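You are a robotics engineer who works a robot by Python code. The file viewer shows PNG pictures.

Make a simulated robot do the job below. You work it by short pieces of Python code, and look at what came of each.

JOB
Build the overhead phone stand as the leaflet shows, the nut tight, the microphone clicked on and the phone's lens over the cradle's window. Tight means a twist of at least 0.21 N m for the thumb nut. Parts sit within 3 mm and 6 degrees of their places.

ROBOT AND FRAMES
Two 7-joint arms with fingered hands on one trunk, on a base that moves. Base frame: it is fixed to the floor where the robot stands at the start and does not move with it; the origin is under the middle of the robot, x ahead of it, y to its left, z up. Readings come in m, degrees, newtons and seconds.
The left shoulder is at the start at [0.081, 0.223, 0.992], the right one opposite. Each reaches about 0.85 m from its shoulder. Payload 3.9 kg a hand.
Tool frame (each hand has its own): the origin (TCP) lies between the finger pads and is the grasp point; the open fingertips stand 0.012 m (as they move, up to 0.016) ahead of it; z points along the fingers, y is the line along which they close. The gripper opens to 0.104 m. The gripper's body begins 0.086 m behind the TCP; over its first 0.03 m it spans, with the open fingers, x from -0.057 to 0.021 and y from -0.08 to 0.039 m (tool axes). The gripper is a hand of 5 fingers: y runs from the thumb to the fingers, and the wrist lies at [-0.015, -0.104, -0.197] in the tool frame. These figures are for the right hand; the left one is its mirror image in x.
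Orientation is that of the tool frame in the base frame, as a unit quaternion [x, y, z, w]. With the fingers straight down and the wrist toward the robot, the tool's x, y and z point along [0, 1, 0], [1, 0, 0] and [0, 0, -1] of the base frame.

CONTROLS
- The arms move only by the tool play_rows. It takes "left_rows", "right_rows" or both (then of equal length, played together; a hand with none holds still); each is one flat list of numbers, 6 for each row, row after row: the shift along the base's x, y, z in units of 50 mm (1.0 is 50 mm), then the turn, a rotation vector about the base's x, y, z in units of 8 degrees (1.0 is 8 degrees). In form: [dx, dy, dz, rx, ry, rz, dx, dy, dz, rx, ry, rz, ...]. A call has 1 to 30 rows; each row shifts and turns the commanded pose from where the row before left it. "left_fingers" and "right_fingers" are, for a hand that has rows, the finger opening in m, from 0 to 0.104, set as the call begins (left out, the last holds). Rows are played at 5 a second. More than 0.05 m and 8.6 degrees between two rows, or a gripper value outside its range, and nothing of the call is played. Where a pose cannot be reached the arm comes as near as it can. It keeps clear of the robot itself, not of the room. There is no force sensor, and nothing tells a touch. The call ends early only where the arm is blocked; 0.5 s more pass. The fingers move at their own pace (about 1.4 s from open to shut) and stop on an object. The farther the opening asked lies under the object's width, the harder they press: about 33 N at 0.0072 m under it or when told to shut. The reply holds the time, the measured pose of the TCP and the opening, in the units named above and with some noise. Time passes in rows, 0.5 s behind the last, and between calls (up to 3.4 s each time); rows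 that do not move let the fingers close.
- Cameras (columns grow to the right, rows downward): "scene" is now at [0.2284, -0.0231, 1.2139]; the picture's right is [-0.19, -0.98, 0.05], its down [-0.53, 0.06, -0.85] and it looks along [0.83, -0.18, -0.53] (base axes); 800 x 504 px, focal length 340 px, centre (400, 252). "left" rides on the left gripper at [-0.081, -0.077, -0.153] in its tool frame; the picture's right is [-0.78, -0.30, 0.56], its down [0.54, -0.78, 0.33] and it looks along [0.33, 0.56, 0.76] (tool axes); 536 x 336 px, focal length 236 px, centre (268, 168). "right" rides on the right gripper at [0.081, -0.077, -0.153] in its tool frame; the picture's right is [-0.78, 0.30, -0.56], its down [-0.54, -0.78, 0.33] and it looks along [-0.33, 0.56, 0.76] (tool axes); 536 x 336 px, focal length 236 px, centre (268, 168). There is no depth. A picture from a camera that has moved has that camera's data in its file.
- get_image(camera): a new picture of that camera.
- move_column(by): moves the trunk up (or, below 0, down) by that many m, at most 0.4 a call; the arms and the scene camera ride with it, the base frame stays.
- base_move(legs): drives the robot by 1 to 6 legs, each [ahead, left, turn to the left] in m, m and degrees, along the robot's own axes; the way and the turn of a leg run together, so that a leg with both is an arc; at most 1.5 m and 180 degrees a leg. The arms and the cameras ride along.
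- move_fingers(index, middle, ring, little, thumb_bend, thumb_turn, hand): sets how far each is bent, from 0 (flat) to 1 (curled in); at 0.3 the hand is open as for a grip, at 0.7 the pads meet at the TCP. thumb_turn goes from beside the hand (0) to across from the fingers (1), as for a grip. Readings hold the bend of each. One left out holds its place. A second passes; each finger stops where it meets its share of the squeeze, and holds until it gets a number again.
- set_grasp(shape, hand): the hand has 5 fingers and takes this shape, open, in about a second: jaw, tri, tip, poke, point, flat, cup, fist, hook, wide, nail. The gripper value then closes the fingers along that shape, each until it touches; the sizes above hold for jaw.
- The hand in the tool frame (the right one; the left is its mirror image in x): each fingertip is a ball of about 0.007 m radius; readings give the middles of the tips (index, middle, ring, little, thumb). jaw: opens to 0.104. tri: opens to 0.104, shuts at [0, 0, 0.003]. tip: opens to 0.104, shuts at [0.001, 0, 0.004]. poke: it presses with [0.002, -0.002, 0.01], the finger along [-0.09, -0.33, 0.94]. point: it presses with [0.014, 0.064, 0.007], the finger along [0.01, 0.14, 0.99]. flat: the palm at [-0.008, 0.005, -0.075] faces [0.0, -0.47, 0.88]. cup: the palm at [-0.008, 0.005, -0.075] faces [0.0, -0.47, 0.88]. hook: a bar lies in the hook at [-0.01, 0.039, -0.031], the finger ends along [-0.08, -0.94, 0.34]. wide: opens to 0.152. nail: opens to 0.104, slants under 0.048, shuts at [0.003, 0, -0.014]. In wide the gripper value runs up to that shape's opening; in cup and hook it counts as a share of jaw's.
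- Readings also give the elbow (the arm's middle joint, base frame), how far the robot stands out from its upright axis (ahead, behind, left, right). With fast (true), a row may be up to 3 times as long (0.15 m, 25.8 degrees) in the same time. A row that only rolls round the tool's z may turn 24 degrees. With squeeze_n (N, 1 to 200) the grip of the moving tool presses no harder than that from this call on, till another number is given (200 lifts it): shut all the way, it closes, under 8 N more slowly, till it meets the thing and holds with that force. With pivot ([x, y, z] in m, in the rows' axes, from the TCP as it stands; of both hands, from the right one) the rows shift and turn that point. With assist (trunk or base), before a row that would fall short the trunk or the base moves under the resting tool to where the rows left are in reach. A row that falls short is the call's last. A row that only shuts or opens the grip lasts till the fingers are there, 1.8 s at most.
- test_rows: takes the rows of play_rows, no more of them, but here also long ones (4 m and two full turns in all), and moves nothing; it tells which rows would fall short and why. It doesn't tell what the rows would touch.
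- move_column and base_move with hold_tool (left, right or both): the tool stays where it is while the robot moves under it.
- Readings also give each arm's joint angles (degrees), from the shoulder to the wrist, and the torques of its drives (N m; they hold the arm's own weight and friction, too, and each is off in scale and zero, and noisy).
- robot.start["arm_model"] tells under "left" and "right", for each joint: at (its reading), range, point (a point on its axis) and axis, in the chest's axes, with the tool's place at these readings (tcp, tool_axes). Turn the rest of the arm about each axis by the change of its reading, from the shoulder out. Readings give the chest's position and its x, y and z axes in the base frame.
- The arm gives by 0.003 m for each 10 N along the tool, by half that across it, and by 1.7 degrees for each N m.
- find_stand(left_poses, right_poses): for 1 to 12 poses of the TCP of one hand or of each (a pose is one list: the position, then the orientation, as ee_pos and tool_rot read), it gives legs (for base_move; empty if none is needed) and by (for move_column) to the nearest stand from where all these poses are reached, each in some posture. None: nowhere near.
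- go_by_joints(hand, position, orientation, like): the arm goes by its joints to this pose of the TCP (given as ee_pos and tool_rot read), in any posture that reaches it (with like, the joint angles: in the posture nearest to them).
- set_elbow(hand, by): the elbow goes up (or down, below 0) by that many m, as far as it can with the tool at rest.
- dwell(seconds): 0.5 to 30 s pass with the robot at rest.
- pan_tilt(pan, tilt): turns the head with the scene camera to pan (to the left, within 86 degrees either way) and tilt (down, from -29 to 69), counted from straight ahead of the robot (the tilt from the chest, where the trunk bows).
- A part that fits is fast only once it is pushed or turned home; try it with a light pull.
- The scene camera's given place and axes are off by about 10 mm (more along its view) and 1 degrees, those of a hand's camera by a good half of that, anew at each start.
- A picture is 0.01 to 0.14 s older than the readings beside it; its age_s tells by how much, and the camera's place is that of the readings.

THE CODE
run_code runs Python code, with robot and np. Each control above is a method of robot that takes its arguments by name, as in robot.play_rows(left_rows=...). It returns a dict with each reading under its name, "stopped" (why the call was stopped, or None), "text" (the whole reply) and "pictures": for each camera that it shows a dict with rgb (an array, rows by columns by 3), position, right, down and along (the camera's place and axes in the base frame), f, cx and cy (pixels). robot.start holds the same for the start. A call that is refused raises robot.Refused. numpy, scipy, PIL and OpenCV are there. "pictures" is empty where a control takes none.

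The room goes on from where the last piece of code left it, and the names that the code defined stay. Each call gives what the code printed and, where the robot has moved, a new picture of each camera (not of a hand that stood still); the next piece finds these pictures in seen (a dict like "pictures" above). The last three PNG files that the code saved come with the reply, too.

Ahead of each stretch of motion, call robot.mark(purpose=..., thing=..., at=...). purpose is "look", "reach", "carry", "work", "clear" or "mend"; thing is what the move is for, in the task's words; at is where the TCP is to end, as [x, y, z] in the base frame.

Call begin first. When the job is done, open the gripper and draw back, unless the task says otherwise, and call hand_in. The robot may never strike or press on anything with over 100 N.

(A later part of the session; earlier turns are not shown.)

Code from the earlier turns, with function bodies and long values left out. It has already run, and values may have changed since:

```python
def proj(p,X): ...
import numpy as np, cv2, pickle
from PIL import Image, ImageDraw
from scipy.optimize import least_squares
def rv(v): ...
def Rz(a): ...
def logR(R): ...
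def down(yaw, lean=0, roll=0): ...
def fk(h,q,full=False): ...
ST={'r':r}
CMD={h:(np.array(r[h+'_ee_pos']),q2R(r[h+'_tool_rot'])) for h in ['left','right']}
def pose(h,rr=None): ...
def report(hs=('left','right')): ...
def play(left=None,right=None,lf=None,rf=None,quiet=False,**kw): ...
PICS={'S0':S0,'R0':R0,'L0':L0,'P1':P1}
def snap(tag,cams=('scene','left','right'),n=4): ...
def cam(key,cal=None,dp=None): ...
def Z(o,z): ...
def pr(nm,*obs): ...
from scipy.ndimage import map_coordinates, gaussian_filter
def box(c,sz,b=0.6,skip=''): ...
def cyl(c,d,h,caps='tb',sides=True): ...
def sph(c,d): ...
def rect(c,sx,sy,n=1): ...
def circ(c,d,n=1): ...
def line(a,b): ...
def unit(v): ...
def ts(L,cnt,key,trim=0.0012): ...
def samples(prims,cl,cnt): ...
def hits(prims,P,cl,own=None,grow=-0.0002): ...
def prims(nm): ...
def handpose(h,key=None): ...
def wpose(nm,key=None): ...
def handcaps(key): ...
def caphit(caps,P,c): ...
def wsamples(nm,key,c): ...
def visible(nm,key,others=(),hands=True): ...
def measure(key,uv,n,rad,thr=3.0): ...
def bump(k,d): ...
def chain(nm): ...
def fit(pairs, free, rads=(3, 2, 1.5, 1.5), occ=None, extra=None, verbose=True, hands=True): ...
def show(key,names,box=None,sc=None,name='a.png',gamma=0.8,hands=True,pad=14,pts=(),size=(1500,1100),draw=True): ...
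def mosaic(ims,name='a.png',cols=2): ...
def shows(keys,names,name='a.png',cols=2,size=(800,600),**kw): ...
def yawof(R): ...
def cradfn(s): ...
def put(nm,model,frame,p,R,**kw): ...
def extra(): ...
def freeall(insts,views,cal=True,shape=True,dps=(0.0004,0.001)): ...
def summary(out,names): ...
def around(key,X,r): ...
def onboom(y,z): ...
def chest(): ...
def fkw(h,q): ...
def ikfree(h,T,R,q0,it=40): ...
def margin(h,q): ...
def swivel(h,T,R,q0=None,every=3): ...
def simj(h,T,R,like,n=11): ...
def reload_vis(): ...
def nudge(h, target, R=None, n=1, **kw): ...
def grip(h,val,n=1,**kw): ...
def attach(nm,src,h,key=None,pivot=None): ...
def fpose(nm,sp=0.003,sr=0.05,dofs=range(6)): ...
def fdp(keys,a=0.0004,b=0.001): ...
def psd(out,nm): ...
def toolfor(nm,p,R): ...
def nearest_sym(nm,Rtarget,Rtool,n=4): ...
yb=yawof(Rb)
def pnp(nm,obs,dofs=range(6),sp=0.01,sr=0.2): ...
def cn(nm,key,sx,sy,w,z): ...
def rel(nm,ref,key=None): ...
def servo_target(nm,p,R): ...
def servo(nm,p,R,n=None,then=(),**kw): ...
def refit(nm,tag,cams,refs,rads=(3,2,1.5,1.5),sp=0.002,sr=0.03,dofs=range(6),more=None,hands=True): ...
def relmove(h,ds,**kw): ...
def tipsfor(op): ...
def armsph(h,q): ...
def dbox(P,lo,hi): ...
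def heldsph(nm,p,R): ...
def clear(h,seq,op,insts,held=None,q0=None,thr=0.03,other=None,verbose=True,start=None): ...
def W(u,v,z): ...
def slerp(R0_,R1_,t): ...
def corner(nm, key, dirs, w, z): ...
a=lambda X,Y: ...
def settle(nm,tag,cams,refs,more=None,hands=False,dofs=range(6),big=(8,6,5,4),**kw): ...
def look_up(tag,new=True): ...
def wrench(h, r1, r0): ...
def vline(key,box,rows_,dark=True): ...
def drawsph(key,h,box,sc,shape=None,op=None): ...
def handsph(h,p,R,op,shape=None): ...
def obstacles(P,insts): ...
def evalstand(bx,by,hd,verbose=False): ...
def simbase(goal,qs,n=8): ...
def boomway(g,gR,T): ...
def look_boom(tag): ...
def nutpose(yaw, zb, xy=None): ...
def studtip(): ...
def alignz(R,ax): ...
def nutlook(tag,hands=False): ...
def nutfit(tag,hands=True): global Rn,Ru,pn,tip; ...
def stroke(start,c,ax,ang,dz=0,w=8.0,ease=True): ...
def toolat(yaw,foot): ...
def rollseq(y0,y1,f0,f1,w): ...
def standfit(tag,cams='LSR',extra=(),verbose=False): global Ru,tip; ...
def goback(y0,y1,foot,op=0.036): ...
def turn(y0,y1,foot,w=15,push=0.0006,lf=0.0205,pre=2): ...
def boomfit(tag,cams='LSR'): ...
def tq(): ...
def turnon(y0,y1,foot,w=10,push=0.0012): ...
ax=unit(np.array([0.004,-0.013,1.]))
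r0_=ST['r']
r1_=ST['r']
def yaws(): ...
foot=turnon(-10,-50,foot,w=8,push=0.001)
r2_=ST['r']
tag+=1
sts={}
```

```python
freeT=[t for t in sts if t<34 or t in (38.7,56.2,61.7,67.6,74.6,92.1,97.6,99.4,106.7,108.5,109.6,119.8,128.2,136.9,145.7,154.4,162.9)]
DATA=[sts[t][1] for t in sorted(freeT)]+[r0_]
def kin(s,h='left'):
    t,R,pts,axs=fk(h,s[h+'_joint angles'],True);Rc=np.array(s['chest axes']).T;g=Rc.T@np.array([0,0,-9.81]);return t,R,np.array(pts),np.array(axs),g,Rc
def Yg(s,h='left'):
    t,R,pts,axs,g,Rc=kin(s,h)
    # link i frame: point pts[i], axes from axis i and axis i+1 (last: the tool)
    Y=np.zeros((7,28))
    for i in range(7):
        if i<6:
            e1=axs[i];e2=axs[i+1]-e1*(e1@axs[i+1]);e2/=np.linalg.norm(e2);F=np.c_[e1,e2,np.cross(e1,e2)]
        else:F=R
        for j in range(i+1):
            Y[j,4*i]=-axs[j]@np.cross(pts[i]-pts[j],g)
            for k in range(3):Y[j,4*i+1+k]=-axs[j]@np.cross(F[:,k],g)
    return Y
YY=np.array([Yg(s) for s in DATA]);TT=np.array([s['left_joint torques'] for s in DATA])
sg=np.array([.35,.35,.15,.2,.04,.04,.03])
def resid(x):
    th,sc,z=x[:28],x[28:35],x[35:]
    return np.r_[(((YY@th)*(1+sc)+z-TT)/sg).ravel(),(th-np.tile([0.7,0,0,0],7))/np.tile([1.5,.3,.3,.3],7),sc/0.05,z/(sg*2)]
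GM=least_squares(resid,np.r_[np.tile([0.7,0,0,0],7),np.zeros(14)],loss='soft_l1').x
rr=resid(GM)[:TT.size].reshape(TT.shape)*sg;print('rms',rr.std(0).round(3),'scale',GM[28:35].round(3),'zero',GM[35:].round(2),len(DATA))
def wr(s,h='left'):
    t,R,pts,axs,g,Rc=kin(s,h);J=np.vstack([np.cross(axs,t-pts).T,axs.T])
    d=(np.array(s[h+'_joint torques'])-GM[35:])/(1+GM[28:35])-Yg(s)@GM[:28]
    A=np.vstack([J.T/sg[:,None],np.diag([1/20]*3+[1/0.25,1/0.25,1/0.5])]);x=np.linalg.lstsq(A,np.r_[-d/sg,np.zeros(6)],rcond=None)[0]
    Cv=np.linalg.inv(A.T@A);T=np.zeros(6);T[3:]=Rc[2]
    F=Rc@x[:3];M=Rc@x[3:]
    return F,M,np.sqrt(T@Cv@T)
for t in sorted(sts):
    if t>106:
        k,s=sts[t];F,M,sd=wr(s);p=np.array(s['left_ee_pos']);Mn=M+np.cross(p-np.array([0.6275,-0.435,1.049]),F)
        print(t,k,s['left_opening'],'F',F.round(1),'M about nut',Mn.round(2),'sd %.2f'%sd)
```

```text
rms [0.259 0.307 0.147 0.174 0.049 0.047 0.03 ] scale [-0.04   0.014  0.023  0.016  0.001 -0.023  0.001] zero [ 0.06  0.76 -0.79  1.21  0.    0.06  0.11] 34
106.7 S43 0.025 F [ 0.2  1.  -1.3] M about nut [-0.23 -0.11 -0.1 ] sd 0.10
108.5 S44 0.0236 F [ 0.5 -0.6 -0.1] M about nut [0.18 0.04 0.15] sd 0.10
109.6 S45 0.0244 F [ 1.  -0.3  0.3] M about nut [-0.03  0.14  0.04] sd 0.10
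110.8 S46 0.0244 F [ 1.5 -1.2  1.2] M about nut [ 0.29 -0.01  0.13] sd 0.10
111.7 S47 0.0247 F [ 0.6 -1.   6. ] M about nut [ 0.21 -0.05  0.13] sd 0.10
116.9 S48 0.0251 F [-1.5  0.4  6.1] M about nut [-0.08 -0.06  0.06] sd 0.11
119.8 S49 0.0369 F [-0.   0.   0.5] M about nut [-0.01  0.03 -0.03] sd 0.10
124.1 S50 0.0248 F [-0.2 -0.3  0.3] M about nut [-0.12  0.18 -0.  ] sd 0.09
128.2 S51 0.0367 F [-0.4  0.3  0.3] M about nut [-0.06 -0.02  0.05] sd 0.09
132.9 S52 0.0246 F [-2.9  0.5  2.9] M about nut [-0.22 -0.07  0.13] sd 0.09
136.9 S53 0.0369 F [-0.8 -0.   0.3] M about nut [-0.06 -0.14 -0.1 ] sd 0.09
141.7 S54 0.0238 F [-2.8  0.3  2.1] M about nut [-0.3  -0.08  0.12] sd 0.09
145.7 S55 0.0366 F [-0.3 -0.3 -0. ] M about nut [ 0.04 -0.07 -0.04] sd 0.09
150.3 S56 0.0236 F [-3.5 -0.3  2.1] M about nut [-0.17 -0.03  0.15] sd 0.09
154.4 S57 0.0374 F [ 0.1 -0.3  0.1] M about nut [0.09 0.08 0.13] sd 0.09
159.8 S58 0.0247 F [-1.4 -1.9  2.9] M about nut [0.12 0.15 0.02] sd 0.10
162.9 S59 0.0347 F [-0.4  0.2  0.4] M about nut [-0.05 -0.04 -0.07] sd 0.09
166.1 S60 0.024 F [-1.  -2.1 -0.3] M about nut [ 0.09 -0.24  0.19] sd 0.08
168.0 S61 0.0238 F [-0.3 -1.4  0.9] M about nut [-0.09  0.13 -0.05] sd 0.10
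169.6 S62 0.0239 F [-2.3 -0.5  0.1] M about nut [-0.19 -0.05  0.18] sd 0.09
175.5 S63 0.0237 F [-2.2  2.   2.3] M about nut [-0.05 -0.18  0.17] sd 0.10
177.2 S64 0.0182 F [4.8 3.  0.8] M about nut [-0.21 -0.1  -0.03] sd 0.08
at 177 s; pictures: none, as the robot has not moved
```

```python
for t in sorted(sts):
    if t>106:
        k,s=sts[t];ft=np.array(s['left_fingertips'])*1e3;fr=np.array(s['right_fingertips'])*1e3
        print(t,k,ft[0],ft[1],ft[4],'| R',fr[0],fr[1],fr[4])
print(ST['r']['text'])
ims=[]
for k in ['L60','L61','L62','L63','L64','L56']:
    ims.append(Image.fromarray(PICS[k]['rgb']).crop((215,150,325,260)).resize((550,550),Image.BICUBIC))
M=Image.new('RGB',(1650,1100))
for i,im in enumerate(ims):M.paste(im,(550*(i%3),550*(i//3)))
M.save('a.png')
```

```text
106.7 S43 [-9.5 19.3  3.6] [ 8.9 19.9  3.3] [  0.1 -18.2   2. ] | R [ 8.6 15.8  4.9] [-8.4 14.9  3.8] [ -0.2 -17.3   3.2]
108.5 S44 [-7.8 18.9  3.9] [ 8.8 19.2  3.3] [  0.1 -19.8   2.7] | R [ 8.9 15.5  4.8] [-9.3 14.4  3.4] [  0.4 -16.5   3.1]
109.6 S45 [-8.3 18.4  3.9] [ 8.8 19.2  3.3] [  0.1 -19.8   2.7] | R [ 8.6 14.5  4.3] [-9.3 14.4  3.4] [  0.2 -17.1   2.9]
110.8 S46 [-7.7 18.4  4.1] [ 8.8 19.2  3.3] [  0.2 -19.2   2.3] | R [ 8.6 14.5  4.3] [-9.3 14.4  3.4] [  0.2 -17.1   2.9]
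111.7 S47 [-7.7 18.4  4.1] [ 8.8 19.2  3.3] [  0.2 -19.2   2.3] | R [ 8.6 14.5  4.3] [-9.3 14.4  3.4] [  0.2 -17.1   2.9]
116.9 S48 [-9.  18.9  4.1] [ 9.  19.8  2.4] [  0.2 -19.2   2.3] | R [ 8.7 16.2  4.1] [-8.5 15.5  3.7] [ -0.6 -16.3   3. ]
119.8 S49 [-9.2 25.8  4.2] [ 7.3 26.1  4.2] [  0.3 -27.2   3.5] | R [ 8.7 16.2  4.1] [-8.5 15.5  3.7] [ -0.6 -16.3   3. ]
124.1 S50 [-8.8 18.1  3.4] [ 8.2 19.8  3. ] [ -0.1 -18.1   2.5] | R [ 8.7 16.2  4.1] [-8.8 16.2  3.9] [ -0.6 -16.3   3. ]
128.2 S51 [-8.  25.3  5. ] [ 8.1 25.   3.2] [ -0.6 -25.8   4. ] | R [ 8.7 16.2  4.1] [-8.8 16.2  3.9] [ -0.6 -16.3   3. ]
132.9 S52 [-9.  18.4  3. ] [ 8.1 18.9  4.1] [  1.  -18.8   1.8] | R [ 8.7 16.2  4.1] [-9.6 16.1  4.7] [ -0.6 -16.3   3. ]
136.9 S53 [-9.  25.   3.8] [ 8.6 25.6  4.6] [ -0.2 -26.5   3.3] | R [ 8.7 16.2  4.1] [-9.6 16.1  4.7] [ -0.6 -16.3   3. ]
141.7 S54 [-8.5 18.7  3.7] [ 7.6 18.6  4.3] [  1.5 -19.2   2.8] | R [ 8.7 16.2  4.1] [-9.6 16.1  4.7] [ -0.6 -16.3   3. ]
145.7 S55 [-9.1 25.2  4. ] [ 7.9 24.5  3.8] [  0.1 -26.3   3.3] | R [ 8.7 16.2  4.1] [-9.6 16.1  4.7] [ -0.6 -16.3   3. ]
150.3 S56 [-9.  18.   3.2] [ 7.7 19.6  4. ] [ -1.1 -18.7   1.9] | R [ 8.7 16.2  4.1] [-9.6 16.1  4.7] [ -0.6 -16.3   3. ]
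154.4 S57 [-9.5 24.3  3.7] [ 7.8 24.6  4.1] [ -0.9 -25.2   3. ] | R [ 8.7 16.2  4.1] [-9.6 16.1  4.7] [ -0.6 -16.3   3. ]
159.8 S58 [-9.1 18.6  2.5] [ 9.3 18.3  3.1] [  1.1 -19.3   2. ] | R [ 7.8 15.8  3.9] [-9.6 16.1  4.7] [  1.6 -16.4   3.1]
162.9 S59 [-8.9 25.7  3.8] [ 7.6 25.4  3.9] [  0.4 -25.8   2.8] | R [ 7.8 15.8  3.9] [-9.6 16.1  4.7] [  0.1 -15.9   3.4]
166.1 S60 [-9.7 19.9  4.1] [ 9.1 19.8  4.2] [  0.  -17.4   3.3] | R [ 7.8 15.8  3.9] [-9.6 16.1  4.7] [  0.1 -15.9   3.4]
168.0 S61 [-8.8 19.1  2.3] [ 9.1 19.8  4.2] [  0.8 -19.    2.6] | R [ 7.8 15.8  3.9] [-9.6 16.1  4.7] [  0.1 -15.9   3.4]
169.6 S62 [-8.8 19.1  2.3] [ 9.1 19.8  4.2] [  0.1 -19.    2.9] | R [ 7.8 15.8  3.9] [-9.6 16.1  4.7] [  0.1 -15.9   3.4]
175.5 S63 [-9.2 19.1  2.8] [ 9.2 17.   2.7] [ -3.  -19.9   3.4] | R [ 8.8 14.9  4.3] [-9.6 15.3  3.5] [  0.2 -16.1   3.9]
177.2 S64 [-9.  18.5  4.2] [ 9.6 12.8  3. ] [  6.4 -14.5   1.9] | R [ 9.1 13.1  3.2] [-9.6 15.3  3.5] [ -0.7 -17.1   2.7]
time_s: 177.2
left_ee_pos: [0.6295, -0.4324, 1.0537]
left_tool_rot: [0.938, 0.347, 0.003, -0.004]
left_opening: 0.0182
left_shape: tri
left_bend: [0.61, 0.66, 1.0, 1.0, 0.63, 1.0]
left_fingertips: [[-0.009, 0.0185, 0.0042], [0.0096, 0.0128, 0.003], [0.025, -0.004, -0.0659], [0.0374, -0.0061, -0.0701], [0.0064, -0.0145, 0.0019]]
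left_joint angles: [134.1, 35.1, -108.8, 121.0, 89.6, -55.6, 56.1]
left_joint torques: [11.82, -2.75, 5.98, -0.62, 0.52, 1.18, 0.27]
left_elbow: [0.5702, -0.0455, 1.2975]
right_ee_pos: [0.6232, -0.4349, 0.9725]
right_tool_rot: [0.46, 0.538, 0.46, -0.536]
right_opening: 0.0171
right_shape: tri
right_bend: [0.65, 0.64, 1.0, 1.0, 0.63, 1.0]
right_fingertips: [[0.0091, 0.0131, 0.0032], [-0.0096, 0.0153, 0.0035], [-0.0254, -0.0039, -0.0658], [-0.0368, -0.0063, -0.0701], [-0.0007, -0.0171, 0.0027]]
right_joint angles: [36.9, 36.0, -46.1, 108.5, 115.2, -30.8, 26.5]
right_joint torques: [11.48, 1.66, 5.72, 4.3, 0.4, 0.96, -0.15]
right_elbow: [0.2945, -0.8006, 0.9013]
left joints allow a turn about the tool's z of: [200.0, -160.0]
trunk travel left (down, up): [-0.244, 0.147]
robot x, y, heading: [0.2231, -0.3591, -15.7]
stands out: [0.484, 0.397, 0.467, 0.482]
chest position: [0.2154, -0.3565, 1.1276]
chest axes: [[0.9596, -0.2697, -0.0803], [0.2706, 0.9627, -0.0001], [0.0774, -0.0217, 0.9968]]
head pan, tilt: [0.1, 42.0]
at 177 s; pictures: a.png
```

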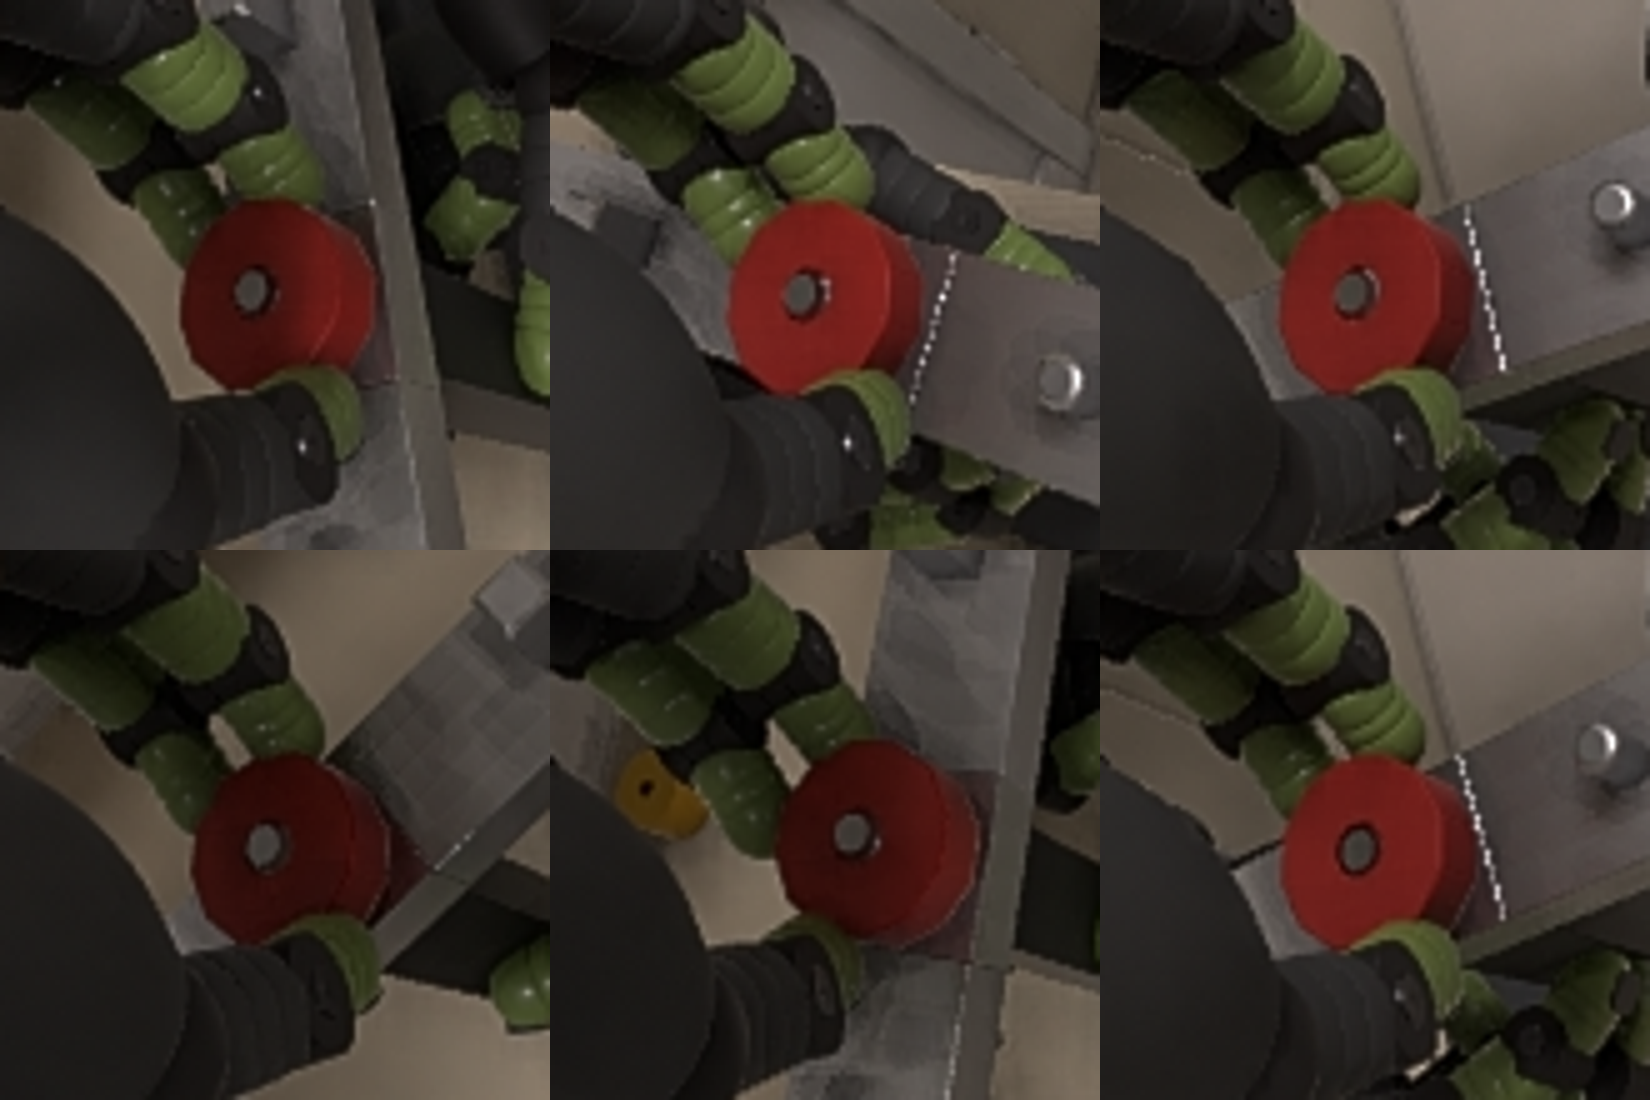

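```python
def nutangle(key,c0=None,plot=None,it=3):
    K=cam(key);im=PICS[key]['rgb'].astype(float);red=im[...,0]-0.5*(im[...,1]+im[...,2]);lum=im.mean(2)
    pn,Rn=wpose('nutS');c=(pn+Rn[:,2]*0.0157) if c0 is None else np.array(c0)
    ph=np.radians(np.arange(0,360,2.));rs=np.arange(0.0125,0.0185,0.0001)
    cv=np.array(K['position'] if isinstance(K,dict) and 'position' in K else PICS[key]['position']);vd=np.arctan2(*(cv-c)[[1,0]])
    for k in range(it):
        E=[]
        for a in ph:
            d=np.array([np.cos(a),np.sin(a),0]);uv=np.array([proj(K,c+d*r) for r in rs[::6]]);uv=np.c_[[np.interp(rs,rs[::6],uv[:,j]) for j in (0,1)]].T
            ch=[map_coordinates(im[...,j],uv.T[::-1],order=3,prefilter=False) for j in range(3)]
            g=sum(np.gradient(x)**2 for x in ch)**0.5;i=g[3:-6].argmax()+3
            w=np.clip(g-0.6*g[i],0,None)*(abs(np.arange(len(g))-i)<10);E.append((a,(w*rs).sum()/w.sum(),g[i]))
        E=np.array(E);a,r,g=E.T;near=np.cos(a-vd)>0.1
        def mod(x):return x[0]+x[1]*np.cos(a)+x[2]*np.sin(a)+x[3]*np.cos(12*a)+x[4]*np.sin(12*a)+x[5]*np.cos(2*a)+x[6]*np.sin(2*a)+x[7]*np.cos(3*a)+x[8]*np.sin(3*a)
        w=np.clip(g/np.percentile(g,70),0,1)
        x=least_squares(lambda x:np.r_[w*(mod(x)-r*1e3),x[5:]*0.5],[15.4,0,0,0,0,0,0,0,0],loss='cauchy',f_scale=0.15).x
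        c=c+np.r_[x[1],x[2],0]*1e-3
    ang=np.degrees(np.arctan2(x[4],x[3]))/12%30
    return round(ang,1),round(np.hypot(x[3],x[4]),3),c.round(4),round(x[0],2)
for k,c in [(58,(0.6283,-0.4347)),(59,(0.627,-0.4355)),(60,(0.6286,-0.4348)),(61,(0.6284,-0.4339)),(62,(0.6285,-0.4347)),(63,(0.6277,-0.4347)),(64,(0.6237,-0.436))]:
    print(k,nutangle('L%d'%k,c+(1.0541,)),nutangle('S%d'%k,c+(1.0541,)) if k in (60,61,64) else '')
```

```text
58 (np.float64(6.7), np.float64(0.175), array([ 0.628 , -0.4357,  1.0541]), np.float64(15.87)) 
59 (np.float64(7.4), np.float64(0.199), array([ 0.6272, -0.4344,  1.0541]), np.float64(15.91)) 
60 (np.float64(6.1), np.float64(0.172), array([ 0.6297, -0.4354,  1.0541]), np.float64(15.7)) (np.float64(6.8), np.float64(0.166), array([ 0.6296, -0.4345,  1.0541]), np.float64(15.78))
61 (np.float64(8.9), np.float64(0.15), array([ 0.6285, -0.4343,  1.0541]), np.float64(15.65)) (np.float64(6.9), np.float64(0.089), array([ 0.6289, -0.4336,  1.0541]), np.float64(15.88))
62 (np.float64(5.6), np.float64(0.103), array([ 0.6278, -0.4357,  1.0541]), np.float64(15.77)) 
63 (np.float64(8.5), np.float64(0.244), array([ 0.6289, -0.4347,  1.0541]), np.float64(15.52)) 
64 (np.float64(22.1), np.float64(0.247), array([ 0.624 , -0.4364,  1.0541]), np.float64(15.76)) (np.float64(20.5), np.float64(0.218), array([ 0.6242, -0.4357,  1.0541]), np.float64(15.79))
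at 177 s; pictures: none, as the robot has not moved
```

```python
foot=np.array([0.6273,-0.4352,1.0383])
def toolc(yaw,cx,cy=0.0015,cz=0.0133,ft=None):
    R=down(yaw);R=rv(np.cross([0,0,1.],ax))@R;return (foot if ft is None else ft)-R@np.array([cx,cy,cz]),R
def cseq(y0,y1,cx0,cx1,w,cz0=0.0133,cz1=None):
    cz1=cz0 if cz1 is None else cz1
    n=int(np.ceil(abs(y1-y0)/w+1));wt=np.ones(n);wt[0]=0.55;wt[-1]=0.45;t=np.cumsum(wt)/wt.sum()
    return [toolc(y0+(y1-y0)*x,cx0+(cx1-cx0)*x,cz=cz0+(cz1-cz0)*x) for x in t]
seq=[toolc(-50,-0.001)]*2+cseq(-50,-20,0,0.0035,8,0.0133,0.0122)
clear('left',seq,0.040,['base','lpS','upS','boomS'])
robot.mark(purpose='work',thing='thumb nut',at=[float(x) for x in seq[-1][0]])
play(left=seq,lf=0.040);rb0=ST['r'];print(wr(rb0));report(['right'])
snap(tag);boomfit(tag);yaws();pn,_=wpose('nutS');print(nutangle('L%d'%tag));ph,Rh=pose('left');print('nut in tool',Rh.T@(pn-ph))
show('L%d'%(tag),['upS','boomS','nutS'],box=(215,150,345,270),name='a.png',hands=False);tag+=1
```

```text
left 7 rows; joint margin (np.float64(23.0), np.int64(4), 4) end q [ 139.   23. -112.  120.   87.  -68.   92.] elb [ 0.56 -0.1   1.34] 
   {'boomS/tip': '2@4', 'boomS/ttip': '2@2', 'boomS/fing': '12@0', 'upS/ttip': '12@4', 'upS/tip': '15@0', 'upS/fing': '27@6'}
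t 179.0 stopped None chest [0.2158, -0.3556, 1.1305]
left [ 0.6241 -0.4374  1.0519] err mm [-0.6  0.7  1.4] deg [-0.11  0.07  0.62] open 0.0394 bend [0.54, 0.55, 0.95, 0.96, 0.55, 1.0] 
   q [139.7, 23.9, -111.9, 120.9, 87.3, -68.4, 92.7] elb [0.556, -0.0997, 1.3413] tq [12.52, 0.94, 4.15, -2.82, -0.53, -0.07, 0.11]
(array([-0.3135, -0.5626, -0.5261]), array([ 0.0046, -0.1722,  0.0005]), np.float64(0.09206529634550013))
t 179.0 stopped None chest [0.2158, -0.3556, 1.1305]
right [ 0.6261 -0.4339  0.9723] err mm [-0.5  1.2 -2.8] deg [ 0.06 -0.05  0.06] open 0.0171 bend [0.63, 0.63, 1.0, 1.0, 0.63, 1.0] 
   q [36.7, 35.7, -46.1, 108.1, 115.2, -30.7, 26.2] elb [0.2946, -0.7964, 0.904] tq [11.74, 3.16, 5.12, 5.3, 0.5, 0.52, -0.13]
boomS@L65:137/0.19 base@L65:86/0.19 lpS@L65:14/0.17 upS@L65:31/0.52 nutS@L65:23/0.71 boomS@S65:156/0.19 base@S65:147/0.10 lpS@S65:36/0.25 upS@S65:53/0.32 nutS@S65:13/0.81 boomS@R65:69/0.25 base@R65:20/0.22 lpS@R65:29/0.11 upS@R65:18/0.41 nutS@R65:60/0.34
boomS d [-0.13 -0.67  0.22 -0.66 -0.04 -0.38] sd [0.18 0.14 0.14 0.08 0.31 0.08]
total change mm [ 3.24  0.23 -0.09] deg [0.07 1.09 0.97]
base@L65:86/0.15 lpS@L65:15/0.20 upS@L65:33/0.18 boomS@L65:137/0.20 nutS@L65:64/0.34 base@S65:147/0.12 lpS@S65:41/0.21 upS@S65:50/0.20 boomS@S65:156/0.18 nutS@S65:10/0.30 base@R65:20/0.24 lpS@R65:28/0.13 upS@R65:39/0.12 boomS@R65:74/0.27 nutS@R65:71/0.23
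tip [ 0.627  -0.4354  1.0545] [-0.0011 -0.0169  0.9999] nut depth 16.53 foot [ 0.6272 -0.4354  1.0379] gap to boom 0.28 boom tilt [ 1.17 -0.09 -1.58] boom z 1.0240
{'base': -0.1, 'lpS': -0.04, 'upS': -0.63, 'boomS': -1.58}
(np.float64(22.8), np.float64(0.186), array([ 0.6281, -0.4351,  1.0536]), np.float64(15.74))
nut in tool [0.0028 0.0024 0.014 ]
at 179 s; pictures: scene, left, a.png
```

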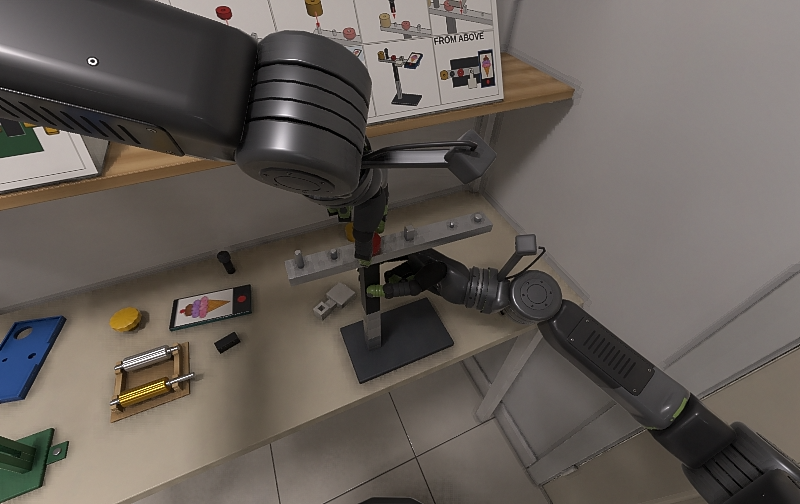

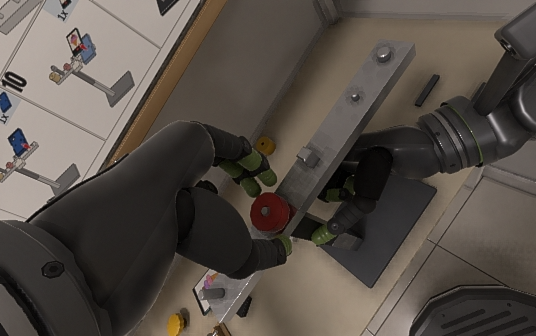

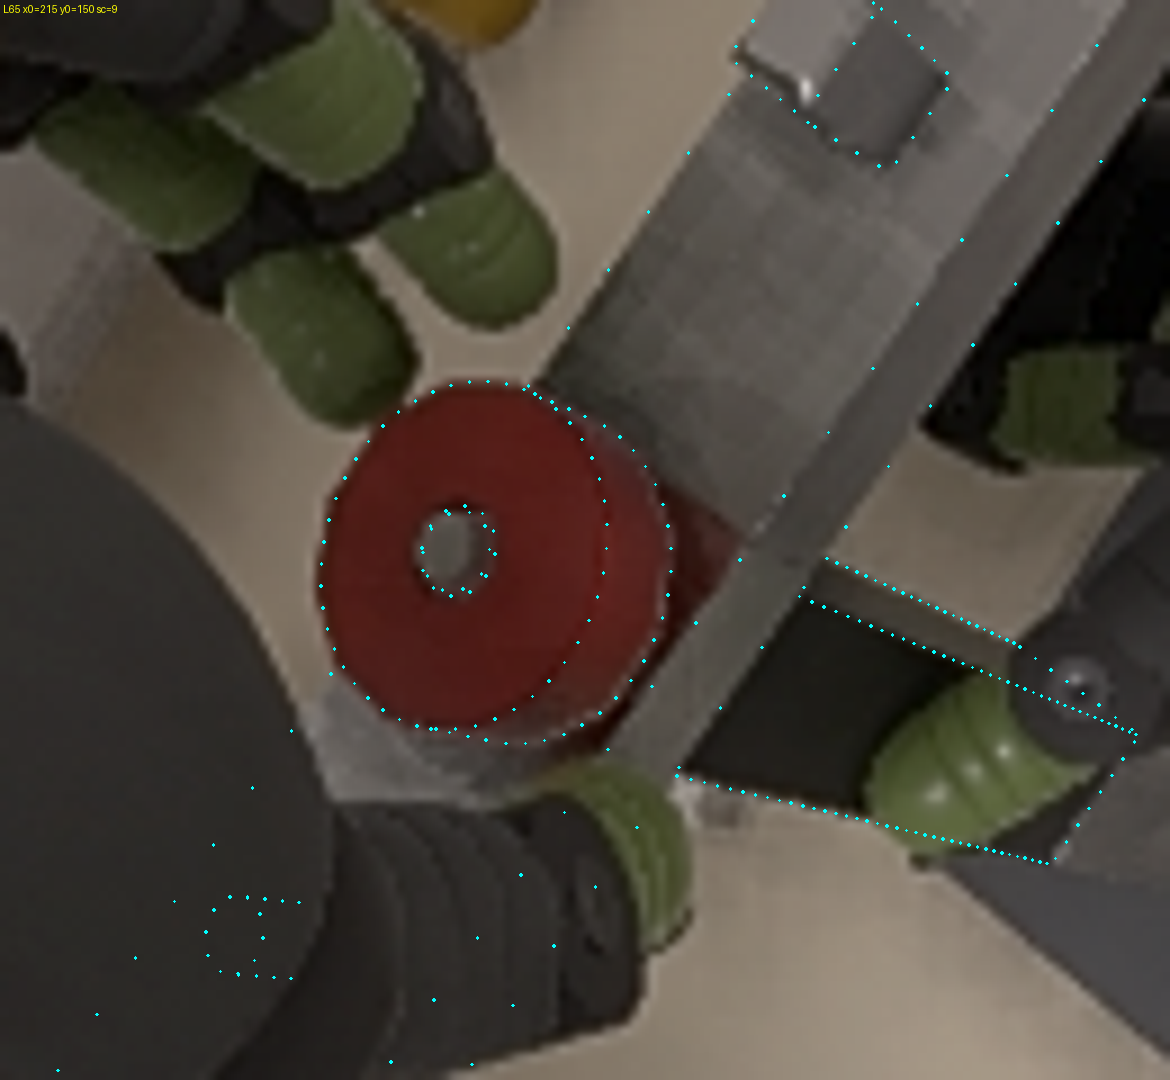

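```python
def gauge():
    global tag
    F,M,sd=wr(ST['r']);p=np.array(ST['r']['left_ee_pos']);Mn=M+np.cross(p-np.array([0.6275,-0.435,1.049]),F)
    print('F',F.round(1),'M',Mn.round(2),'tips',(np.array(ST['r']['left_fingertips'])[[0,1,4]]*1e3).tolist())
    snap(tag)
    import io,contextlib
    with contextlib.redirect_stdout(io.StringIO()):boomfit(tag)
    yaws();pn,_=wpose('nutS');print('foot',pn,'angle',nutangle('L%d'%tag)[:2]);ph,Rh=pose('left');print('nut in tool',Rh.T@(pn-ph))
    show('L%d'%(tag),['upS','boomS','nutS'],box=(215,150,345,270),name='a.png',hands=False);tag+=1
seq=[toolc(-20,0.0035,cz=0.0122)]*3+cseq(-20,-42,0.0035,0.0,5,0.0122)
robot.mark(purpose='work',thing='thumb nut',at=[float(x) for x in seq[-1][0]])
play(left=seq,lf=0.017);gauge();print('right',wrench('right',ST['r'],rb0))
```

```text
t 181.9 stopped None chest [0.2153, -0.3563, 1.1291]
left [ 0.6268 -0.4328  1.0518] err mm [0.6 1.6 1.3] deg [0.26 0.34 0.78] open 0.0219 bend [0.62, 0.63, 1.0, 1.0, 0.61, 0.99] 
   q [135.9, 32.1, -110.2, 121.6, 87.8, -58.5, 67.2] elb [0.5673, -0.0599, 1.3155] tq [13.65, 0.46, 5.7, -3.31, -1.24, 0.46, -0.11]
F [-1.8 -0.5 -2.4] M [0.18 0.16 0.25] tips [[-8.1, 17.5, 4.4], [8.5, 17.3, 3.1], [-6.4, -19.0, 3.5]]
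{'base': -0.1, 'lpS': -0.04, 'upS': -1.21, 'boomS': -4.8}
foot [ 0.6275 -0.4335  1.0382] angle (np.float64(19.8), np.float64(0.153))
nut in tool [-0.0001  0.0013  0.0136]
right (array([ 0.9,  0.6, -1.2]), array([ 0.11, -0.03, -0.17]))
at 182 s; pictures: scene, left, a.png
```

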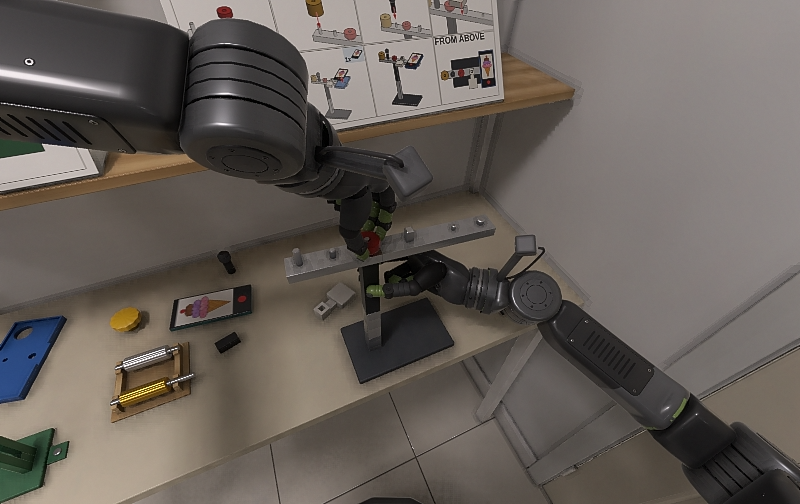

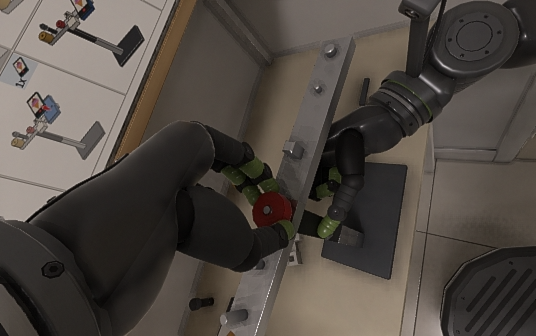

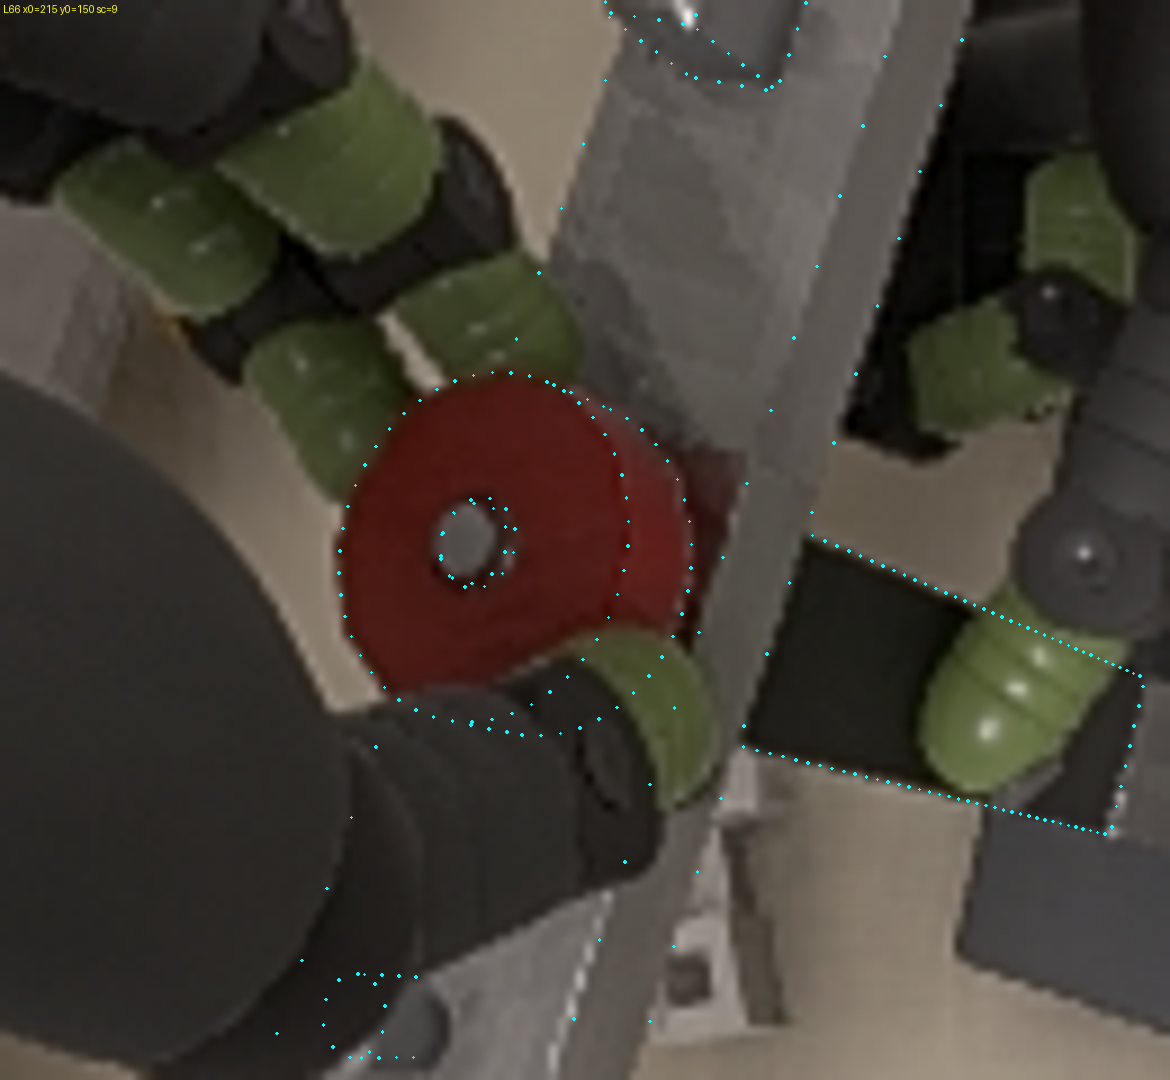

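```python
seq=cseq(-42,-52,0.0,-0.0012,4,0.0122)
robot.mark(purpose='work',thing='thumb nut',at=[float(x) for x in seq[-1][0]])
play(left=seq);rt1=ST['r'];gauge();print('right',wrench('right',ST['r'],rb0))
```

```text
t 183.2 stopped None chest [0.215, -0.3566, 1.1291]
left [ 0.6259 -0.4343  1.0526] err mm [-1.5 -0.9  2.1] deg [0.12 0.06 1.05] open 0.021 bend [0.63, 0.62, 1.0, 1.0, 0.61, 1.0] 
   q [133.2, 35.1, -108.5, 120.8, 90.5, -55.1, 54.0] elb [0.572, -0.0452, 1.2994] tq [13.3, 1.99, 4.53, -3.73, -1.49, -0.27, -0.43]
F [-5.3 -5.2 -1.6] M [ 0.35 -0.    0.48] tips [[-10.1, 16.0, 4.0], [8.8, 18.4, 3.1], [-5.0, -19.0, 3.9]]
{'base': -0.1, 'lpS': -0.04, 'upS': -1.69, 'boomS': -4.48}
foot [ 0.6287 -0.4322  1.0381] angle (np.float64(24.5), np.float64(0.041))
nut in tool [0.0034 0.0004 0.0145]
right (array([ 3.5,  3.6, -1.7]), array([ 0.16, -0.06, -0.18]))
at 183 s; pictures: scene, left, a.png
```

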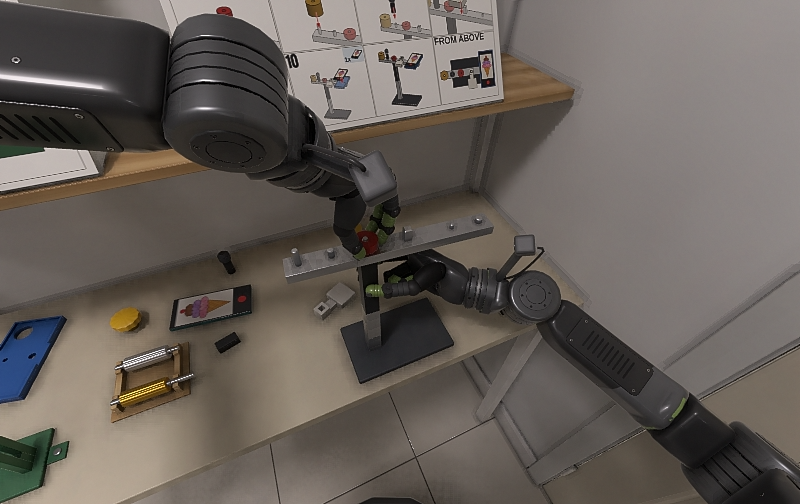

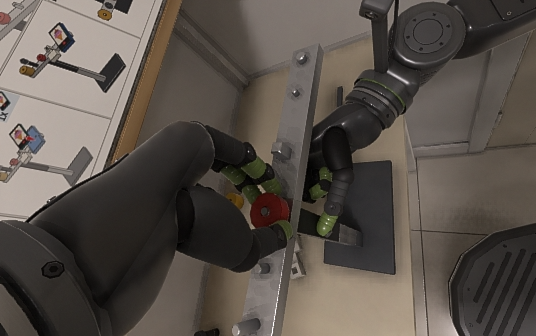

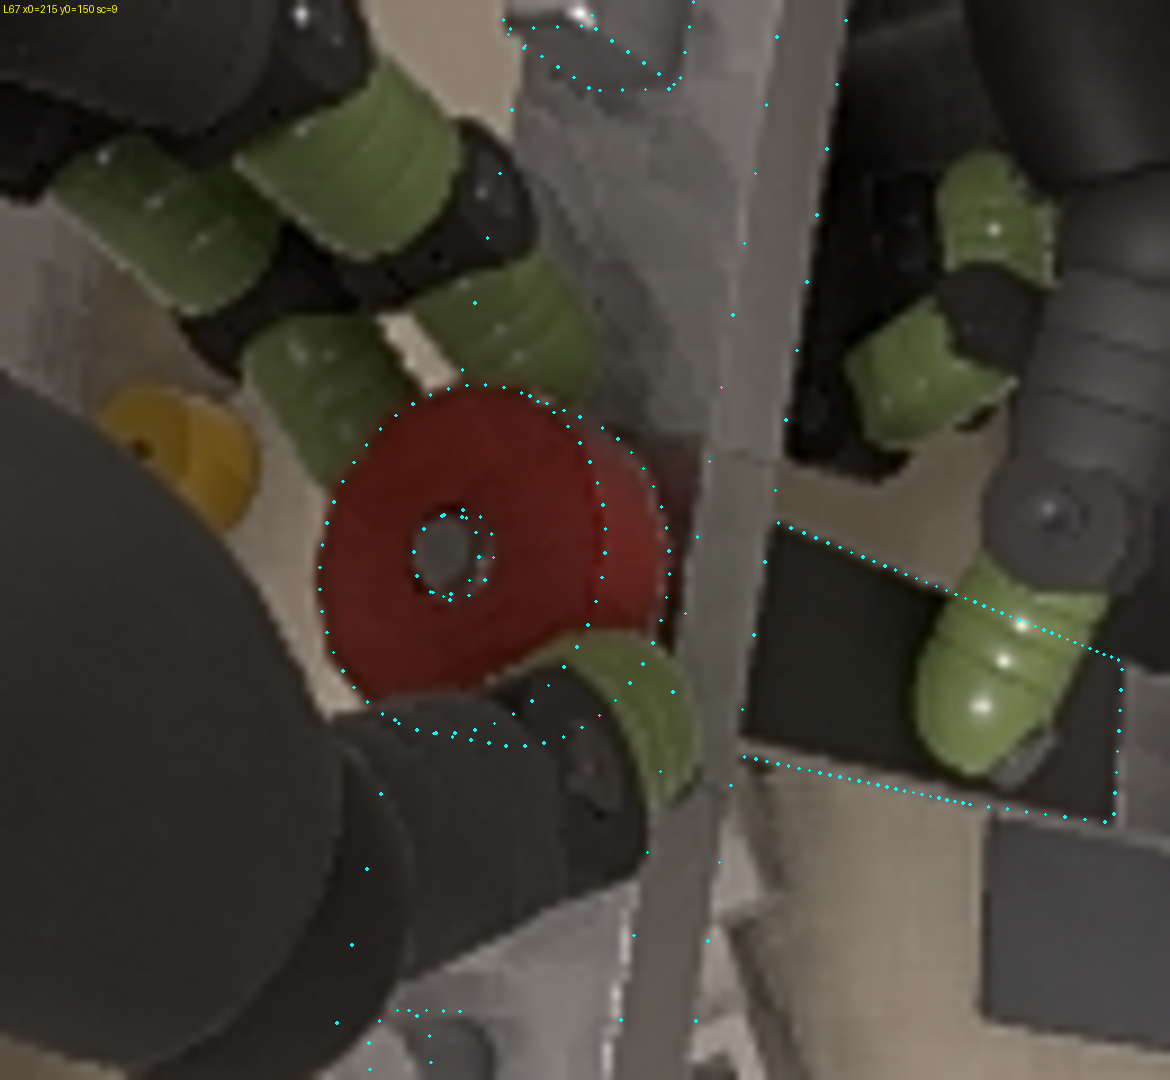

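```python
robot.mark(purpose='work',thing='thumb nut',at=[float(x) for x in CMD['left'][0]])
RS=[rt1]
for i in range(3):
    r=robot.dwell(seconds=0.5);ST['r']=r;RS.append(r)
for r in RS:
    F,M,sd=wr(r);p=np.array(r['left_ee_pos']);Mn=M+np.cross(p-np.array([0.6285,-0.4325,1.049]),F)
    print(r['time_s'],F.round(1),Mn.round(2),r['left_joint torques'],'lag',np.degrees(logR(pose('left',r)[1]@CMD['left'][1].T)).round(2),'| right',r['right_joint torques'])
gauge();print(nutangle('S%d'%(tag-1))[:2],nutangle('S67')[:2],nutangle('S66')[:2],nutangle('S65')[:2])
```

```text
183.2 [-5.3 -5.2 -1.6] [ 0.35 -0.01  0.48] [13.3, 1.99, 4.53, -3.73, -1.49, -0.27, -0.43] lag [0.12 0.06 1.05] | right [12.17, 3.77, 5.8, 6.04, 0.77, 0.04, -0.11]
183.7 [-6.  -4.5 -1.7] [0.2  0.01 0.33] [13.5, 1.82, 4.48, -4.17, -1.61, -0.36, -0.36] lag [0.12 0.06 0.9 ] | right [11.96, 3.48, 5.69, 6.5, 0.75, 0.04, -0.16]
184.2 [-5.9 -4.6 -0.9] [0.19 0.15 0.3 ] [13.98, 1.49, 4.05, -3.93, -1.68, -0.47, -0.42] lag [0.02 0.03 1.05] | right [11.71, 3.67, 5.57, 6.29, 0.74, 0.06, -0.14]
184.7 [-6.3 -4.6 -1. ] [ 0.2  -0.05  0.44] [13.49, 1.66, 4.16, -4.06, -1.59, -0.38, -0.44] lag [0.02 0.03 1.05] | right [11.88, 3.65, 5.59, 6.06, 0.83, -0.01, -0.16]
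F [-6.3 -4.6 -1. ] M [ 0.2  -0.05  0.45] tips [[-10.200000000000001, 16.299999999999997, 3.6], [9.1, 19.0, 3.9], [-3.8, -19.099999999999998, 2.7]]
{'base': -0.1, 'lpS': -0.04, 'upS': -2.1, 'boomS': -4.41}
foot [ 0.629  -0.4323  1.0382] angle (np.float64(18.4), np.float64(0.227))
nut in tool [0.0038 0.0007 0.0146]
(np.float64(23.6), np.float64(0.069)) (np.float64(13.1), np.float64(0.076)) (np.float64(22.3), np.float64(0.531)) (np.float64(22.4), np.float64(0.041))
at 185 s; pictures: scene, a.png
```

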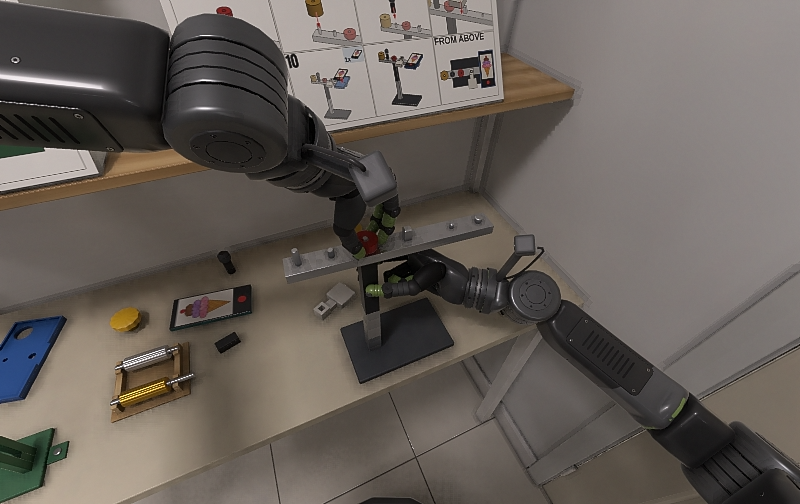

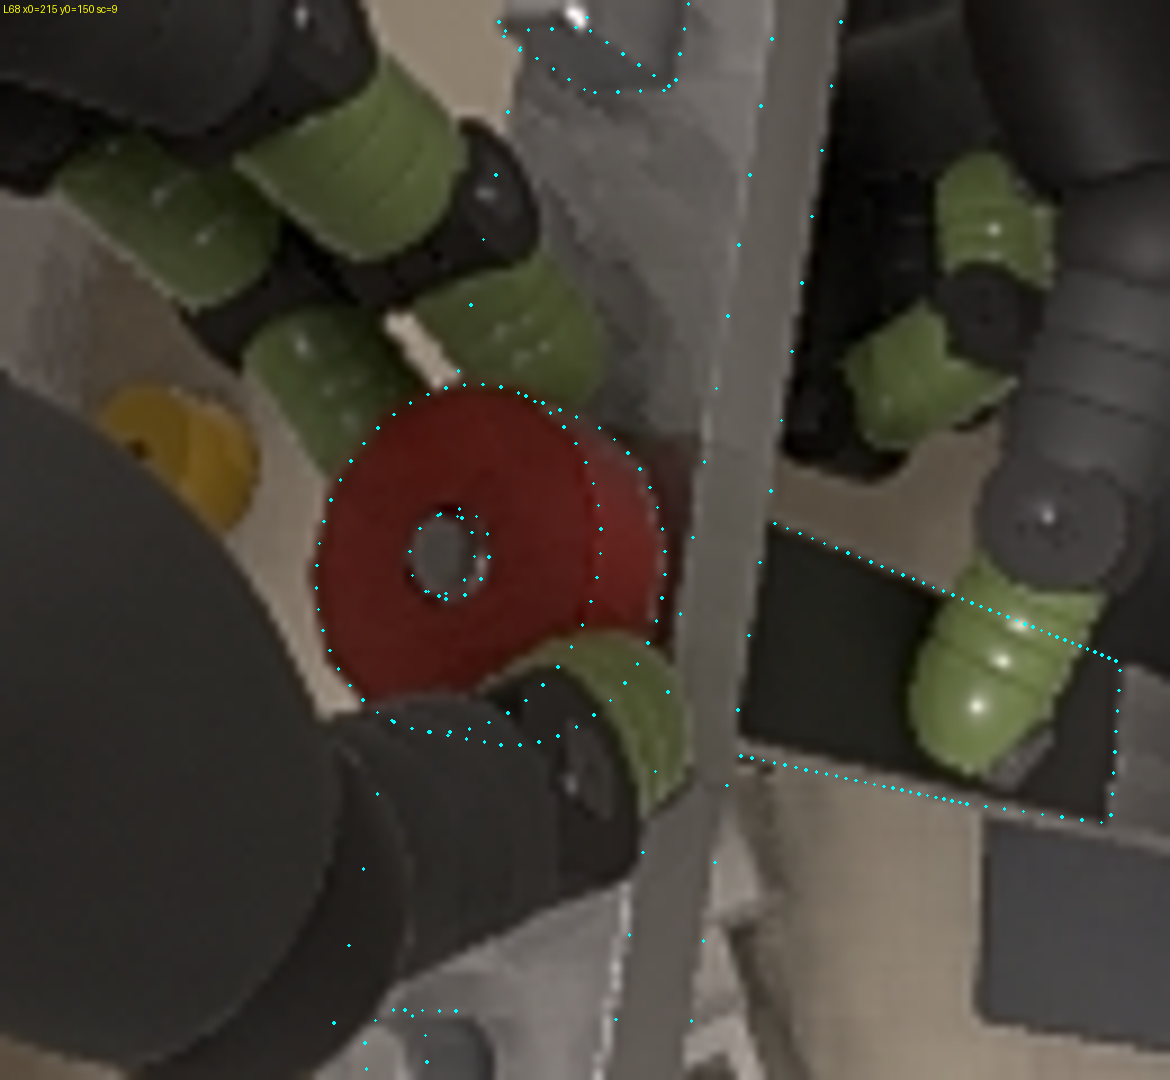

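```python
seq=cseq(-52,-62,-0.0012,-0.0005,4,0.0122)
robot.mark(purpose='work',thing='thumb nut',at=[float(x) for x in seq[-1][0]])
play(left=seq);rt2=ST['r'];gauge();print('right',wrench('right',ST['r'],rb0));print(nutangle('S%d'%(tag-1))[:2])
```

```text
t 185.8 stopped None chest [0.216, -0.3565, 1.1292]
left [ 0.6258 -0.4346  1.0529] err mm [-1.3 -0.8  2.4] deg [0.01 0.07 1.07] open 0.0211 bend [0.63, 0.61, 1.0, 1.0, 0.61, 0.99] 
   q [131.3, 37.1, -107.5, 119.0, 95.9, -51.7, 39.3] elb [0.5782, -0.0387, 1.2867] tq [13.26, 1.35, 5.1, -4.01, -1.38, 0.29, -0.5]
F [-6.1 -3.3 -1.4] M [ 0.25 -0.19  0.64] tips [[-10.200000000000001, 16.299999999999997, 3.6], [9.1, 19.0, 3.9], [-4.5, -17.4, 2.5]]
{'base': -0.1, 'lpS': -0.04, 'upS': -2.54, 'boomS': -5.27}
foot [ 0.6287 -0.4326  1.0382] angle (np.float64(16.9), np.float64(0.104))
nut in tool [ 0.0035 -0.0001  0.0147]
right (array([ 4.6,  3. , -0.3]), array([-0.09,  0.07,  0.03]))
(np.float64(1.1), np.float64(0.069))
at 186 s; pictures: scene, left, a.png
```

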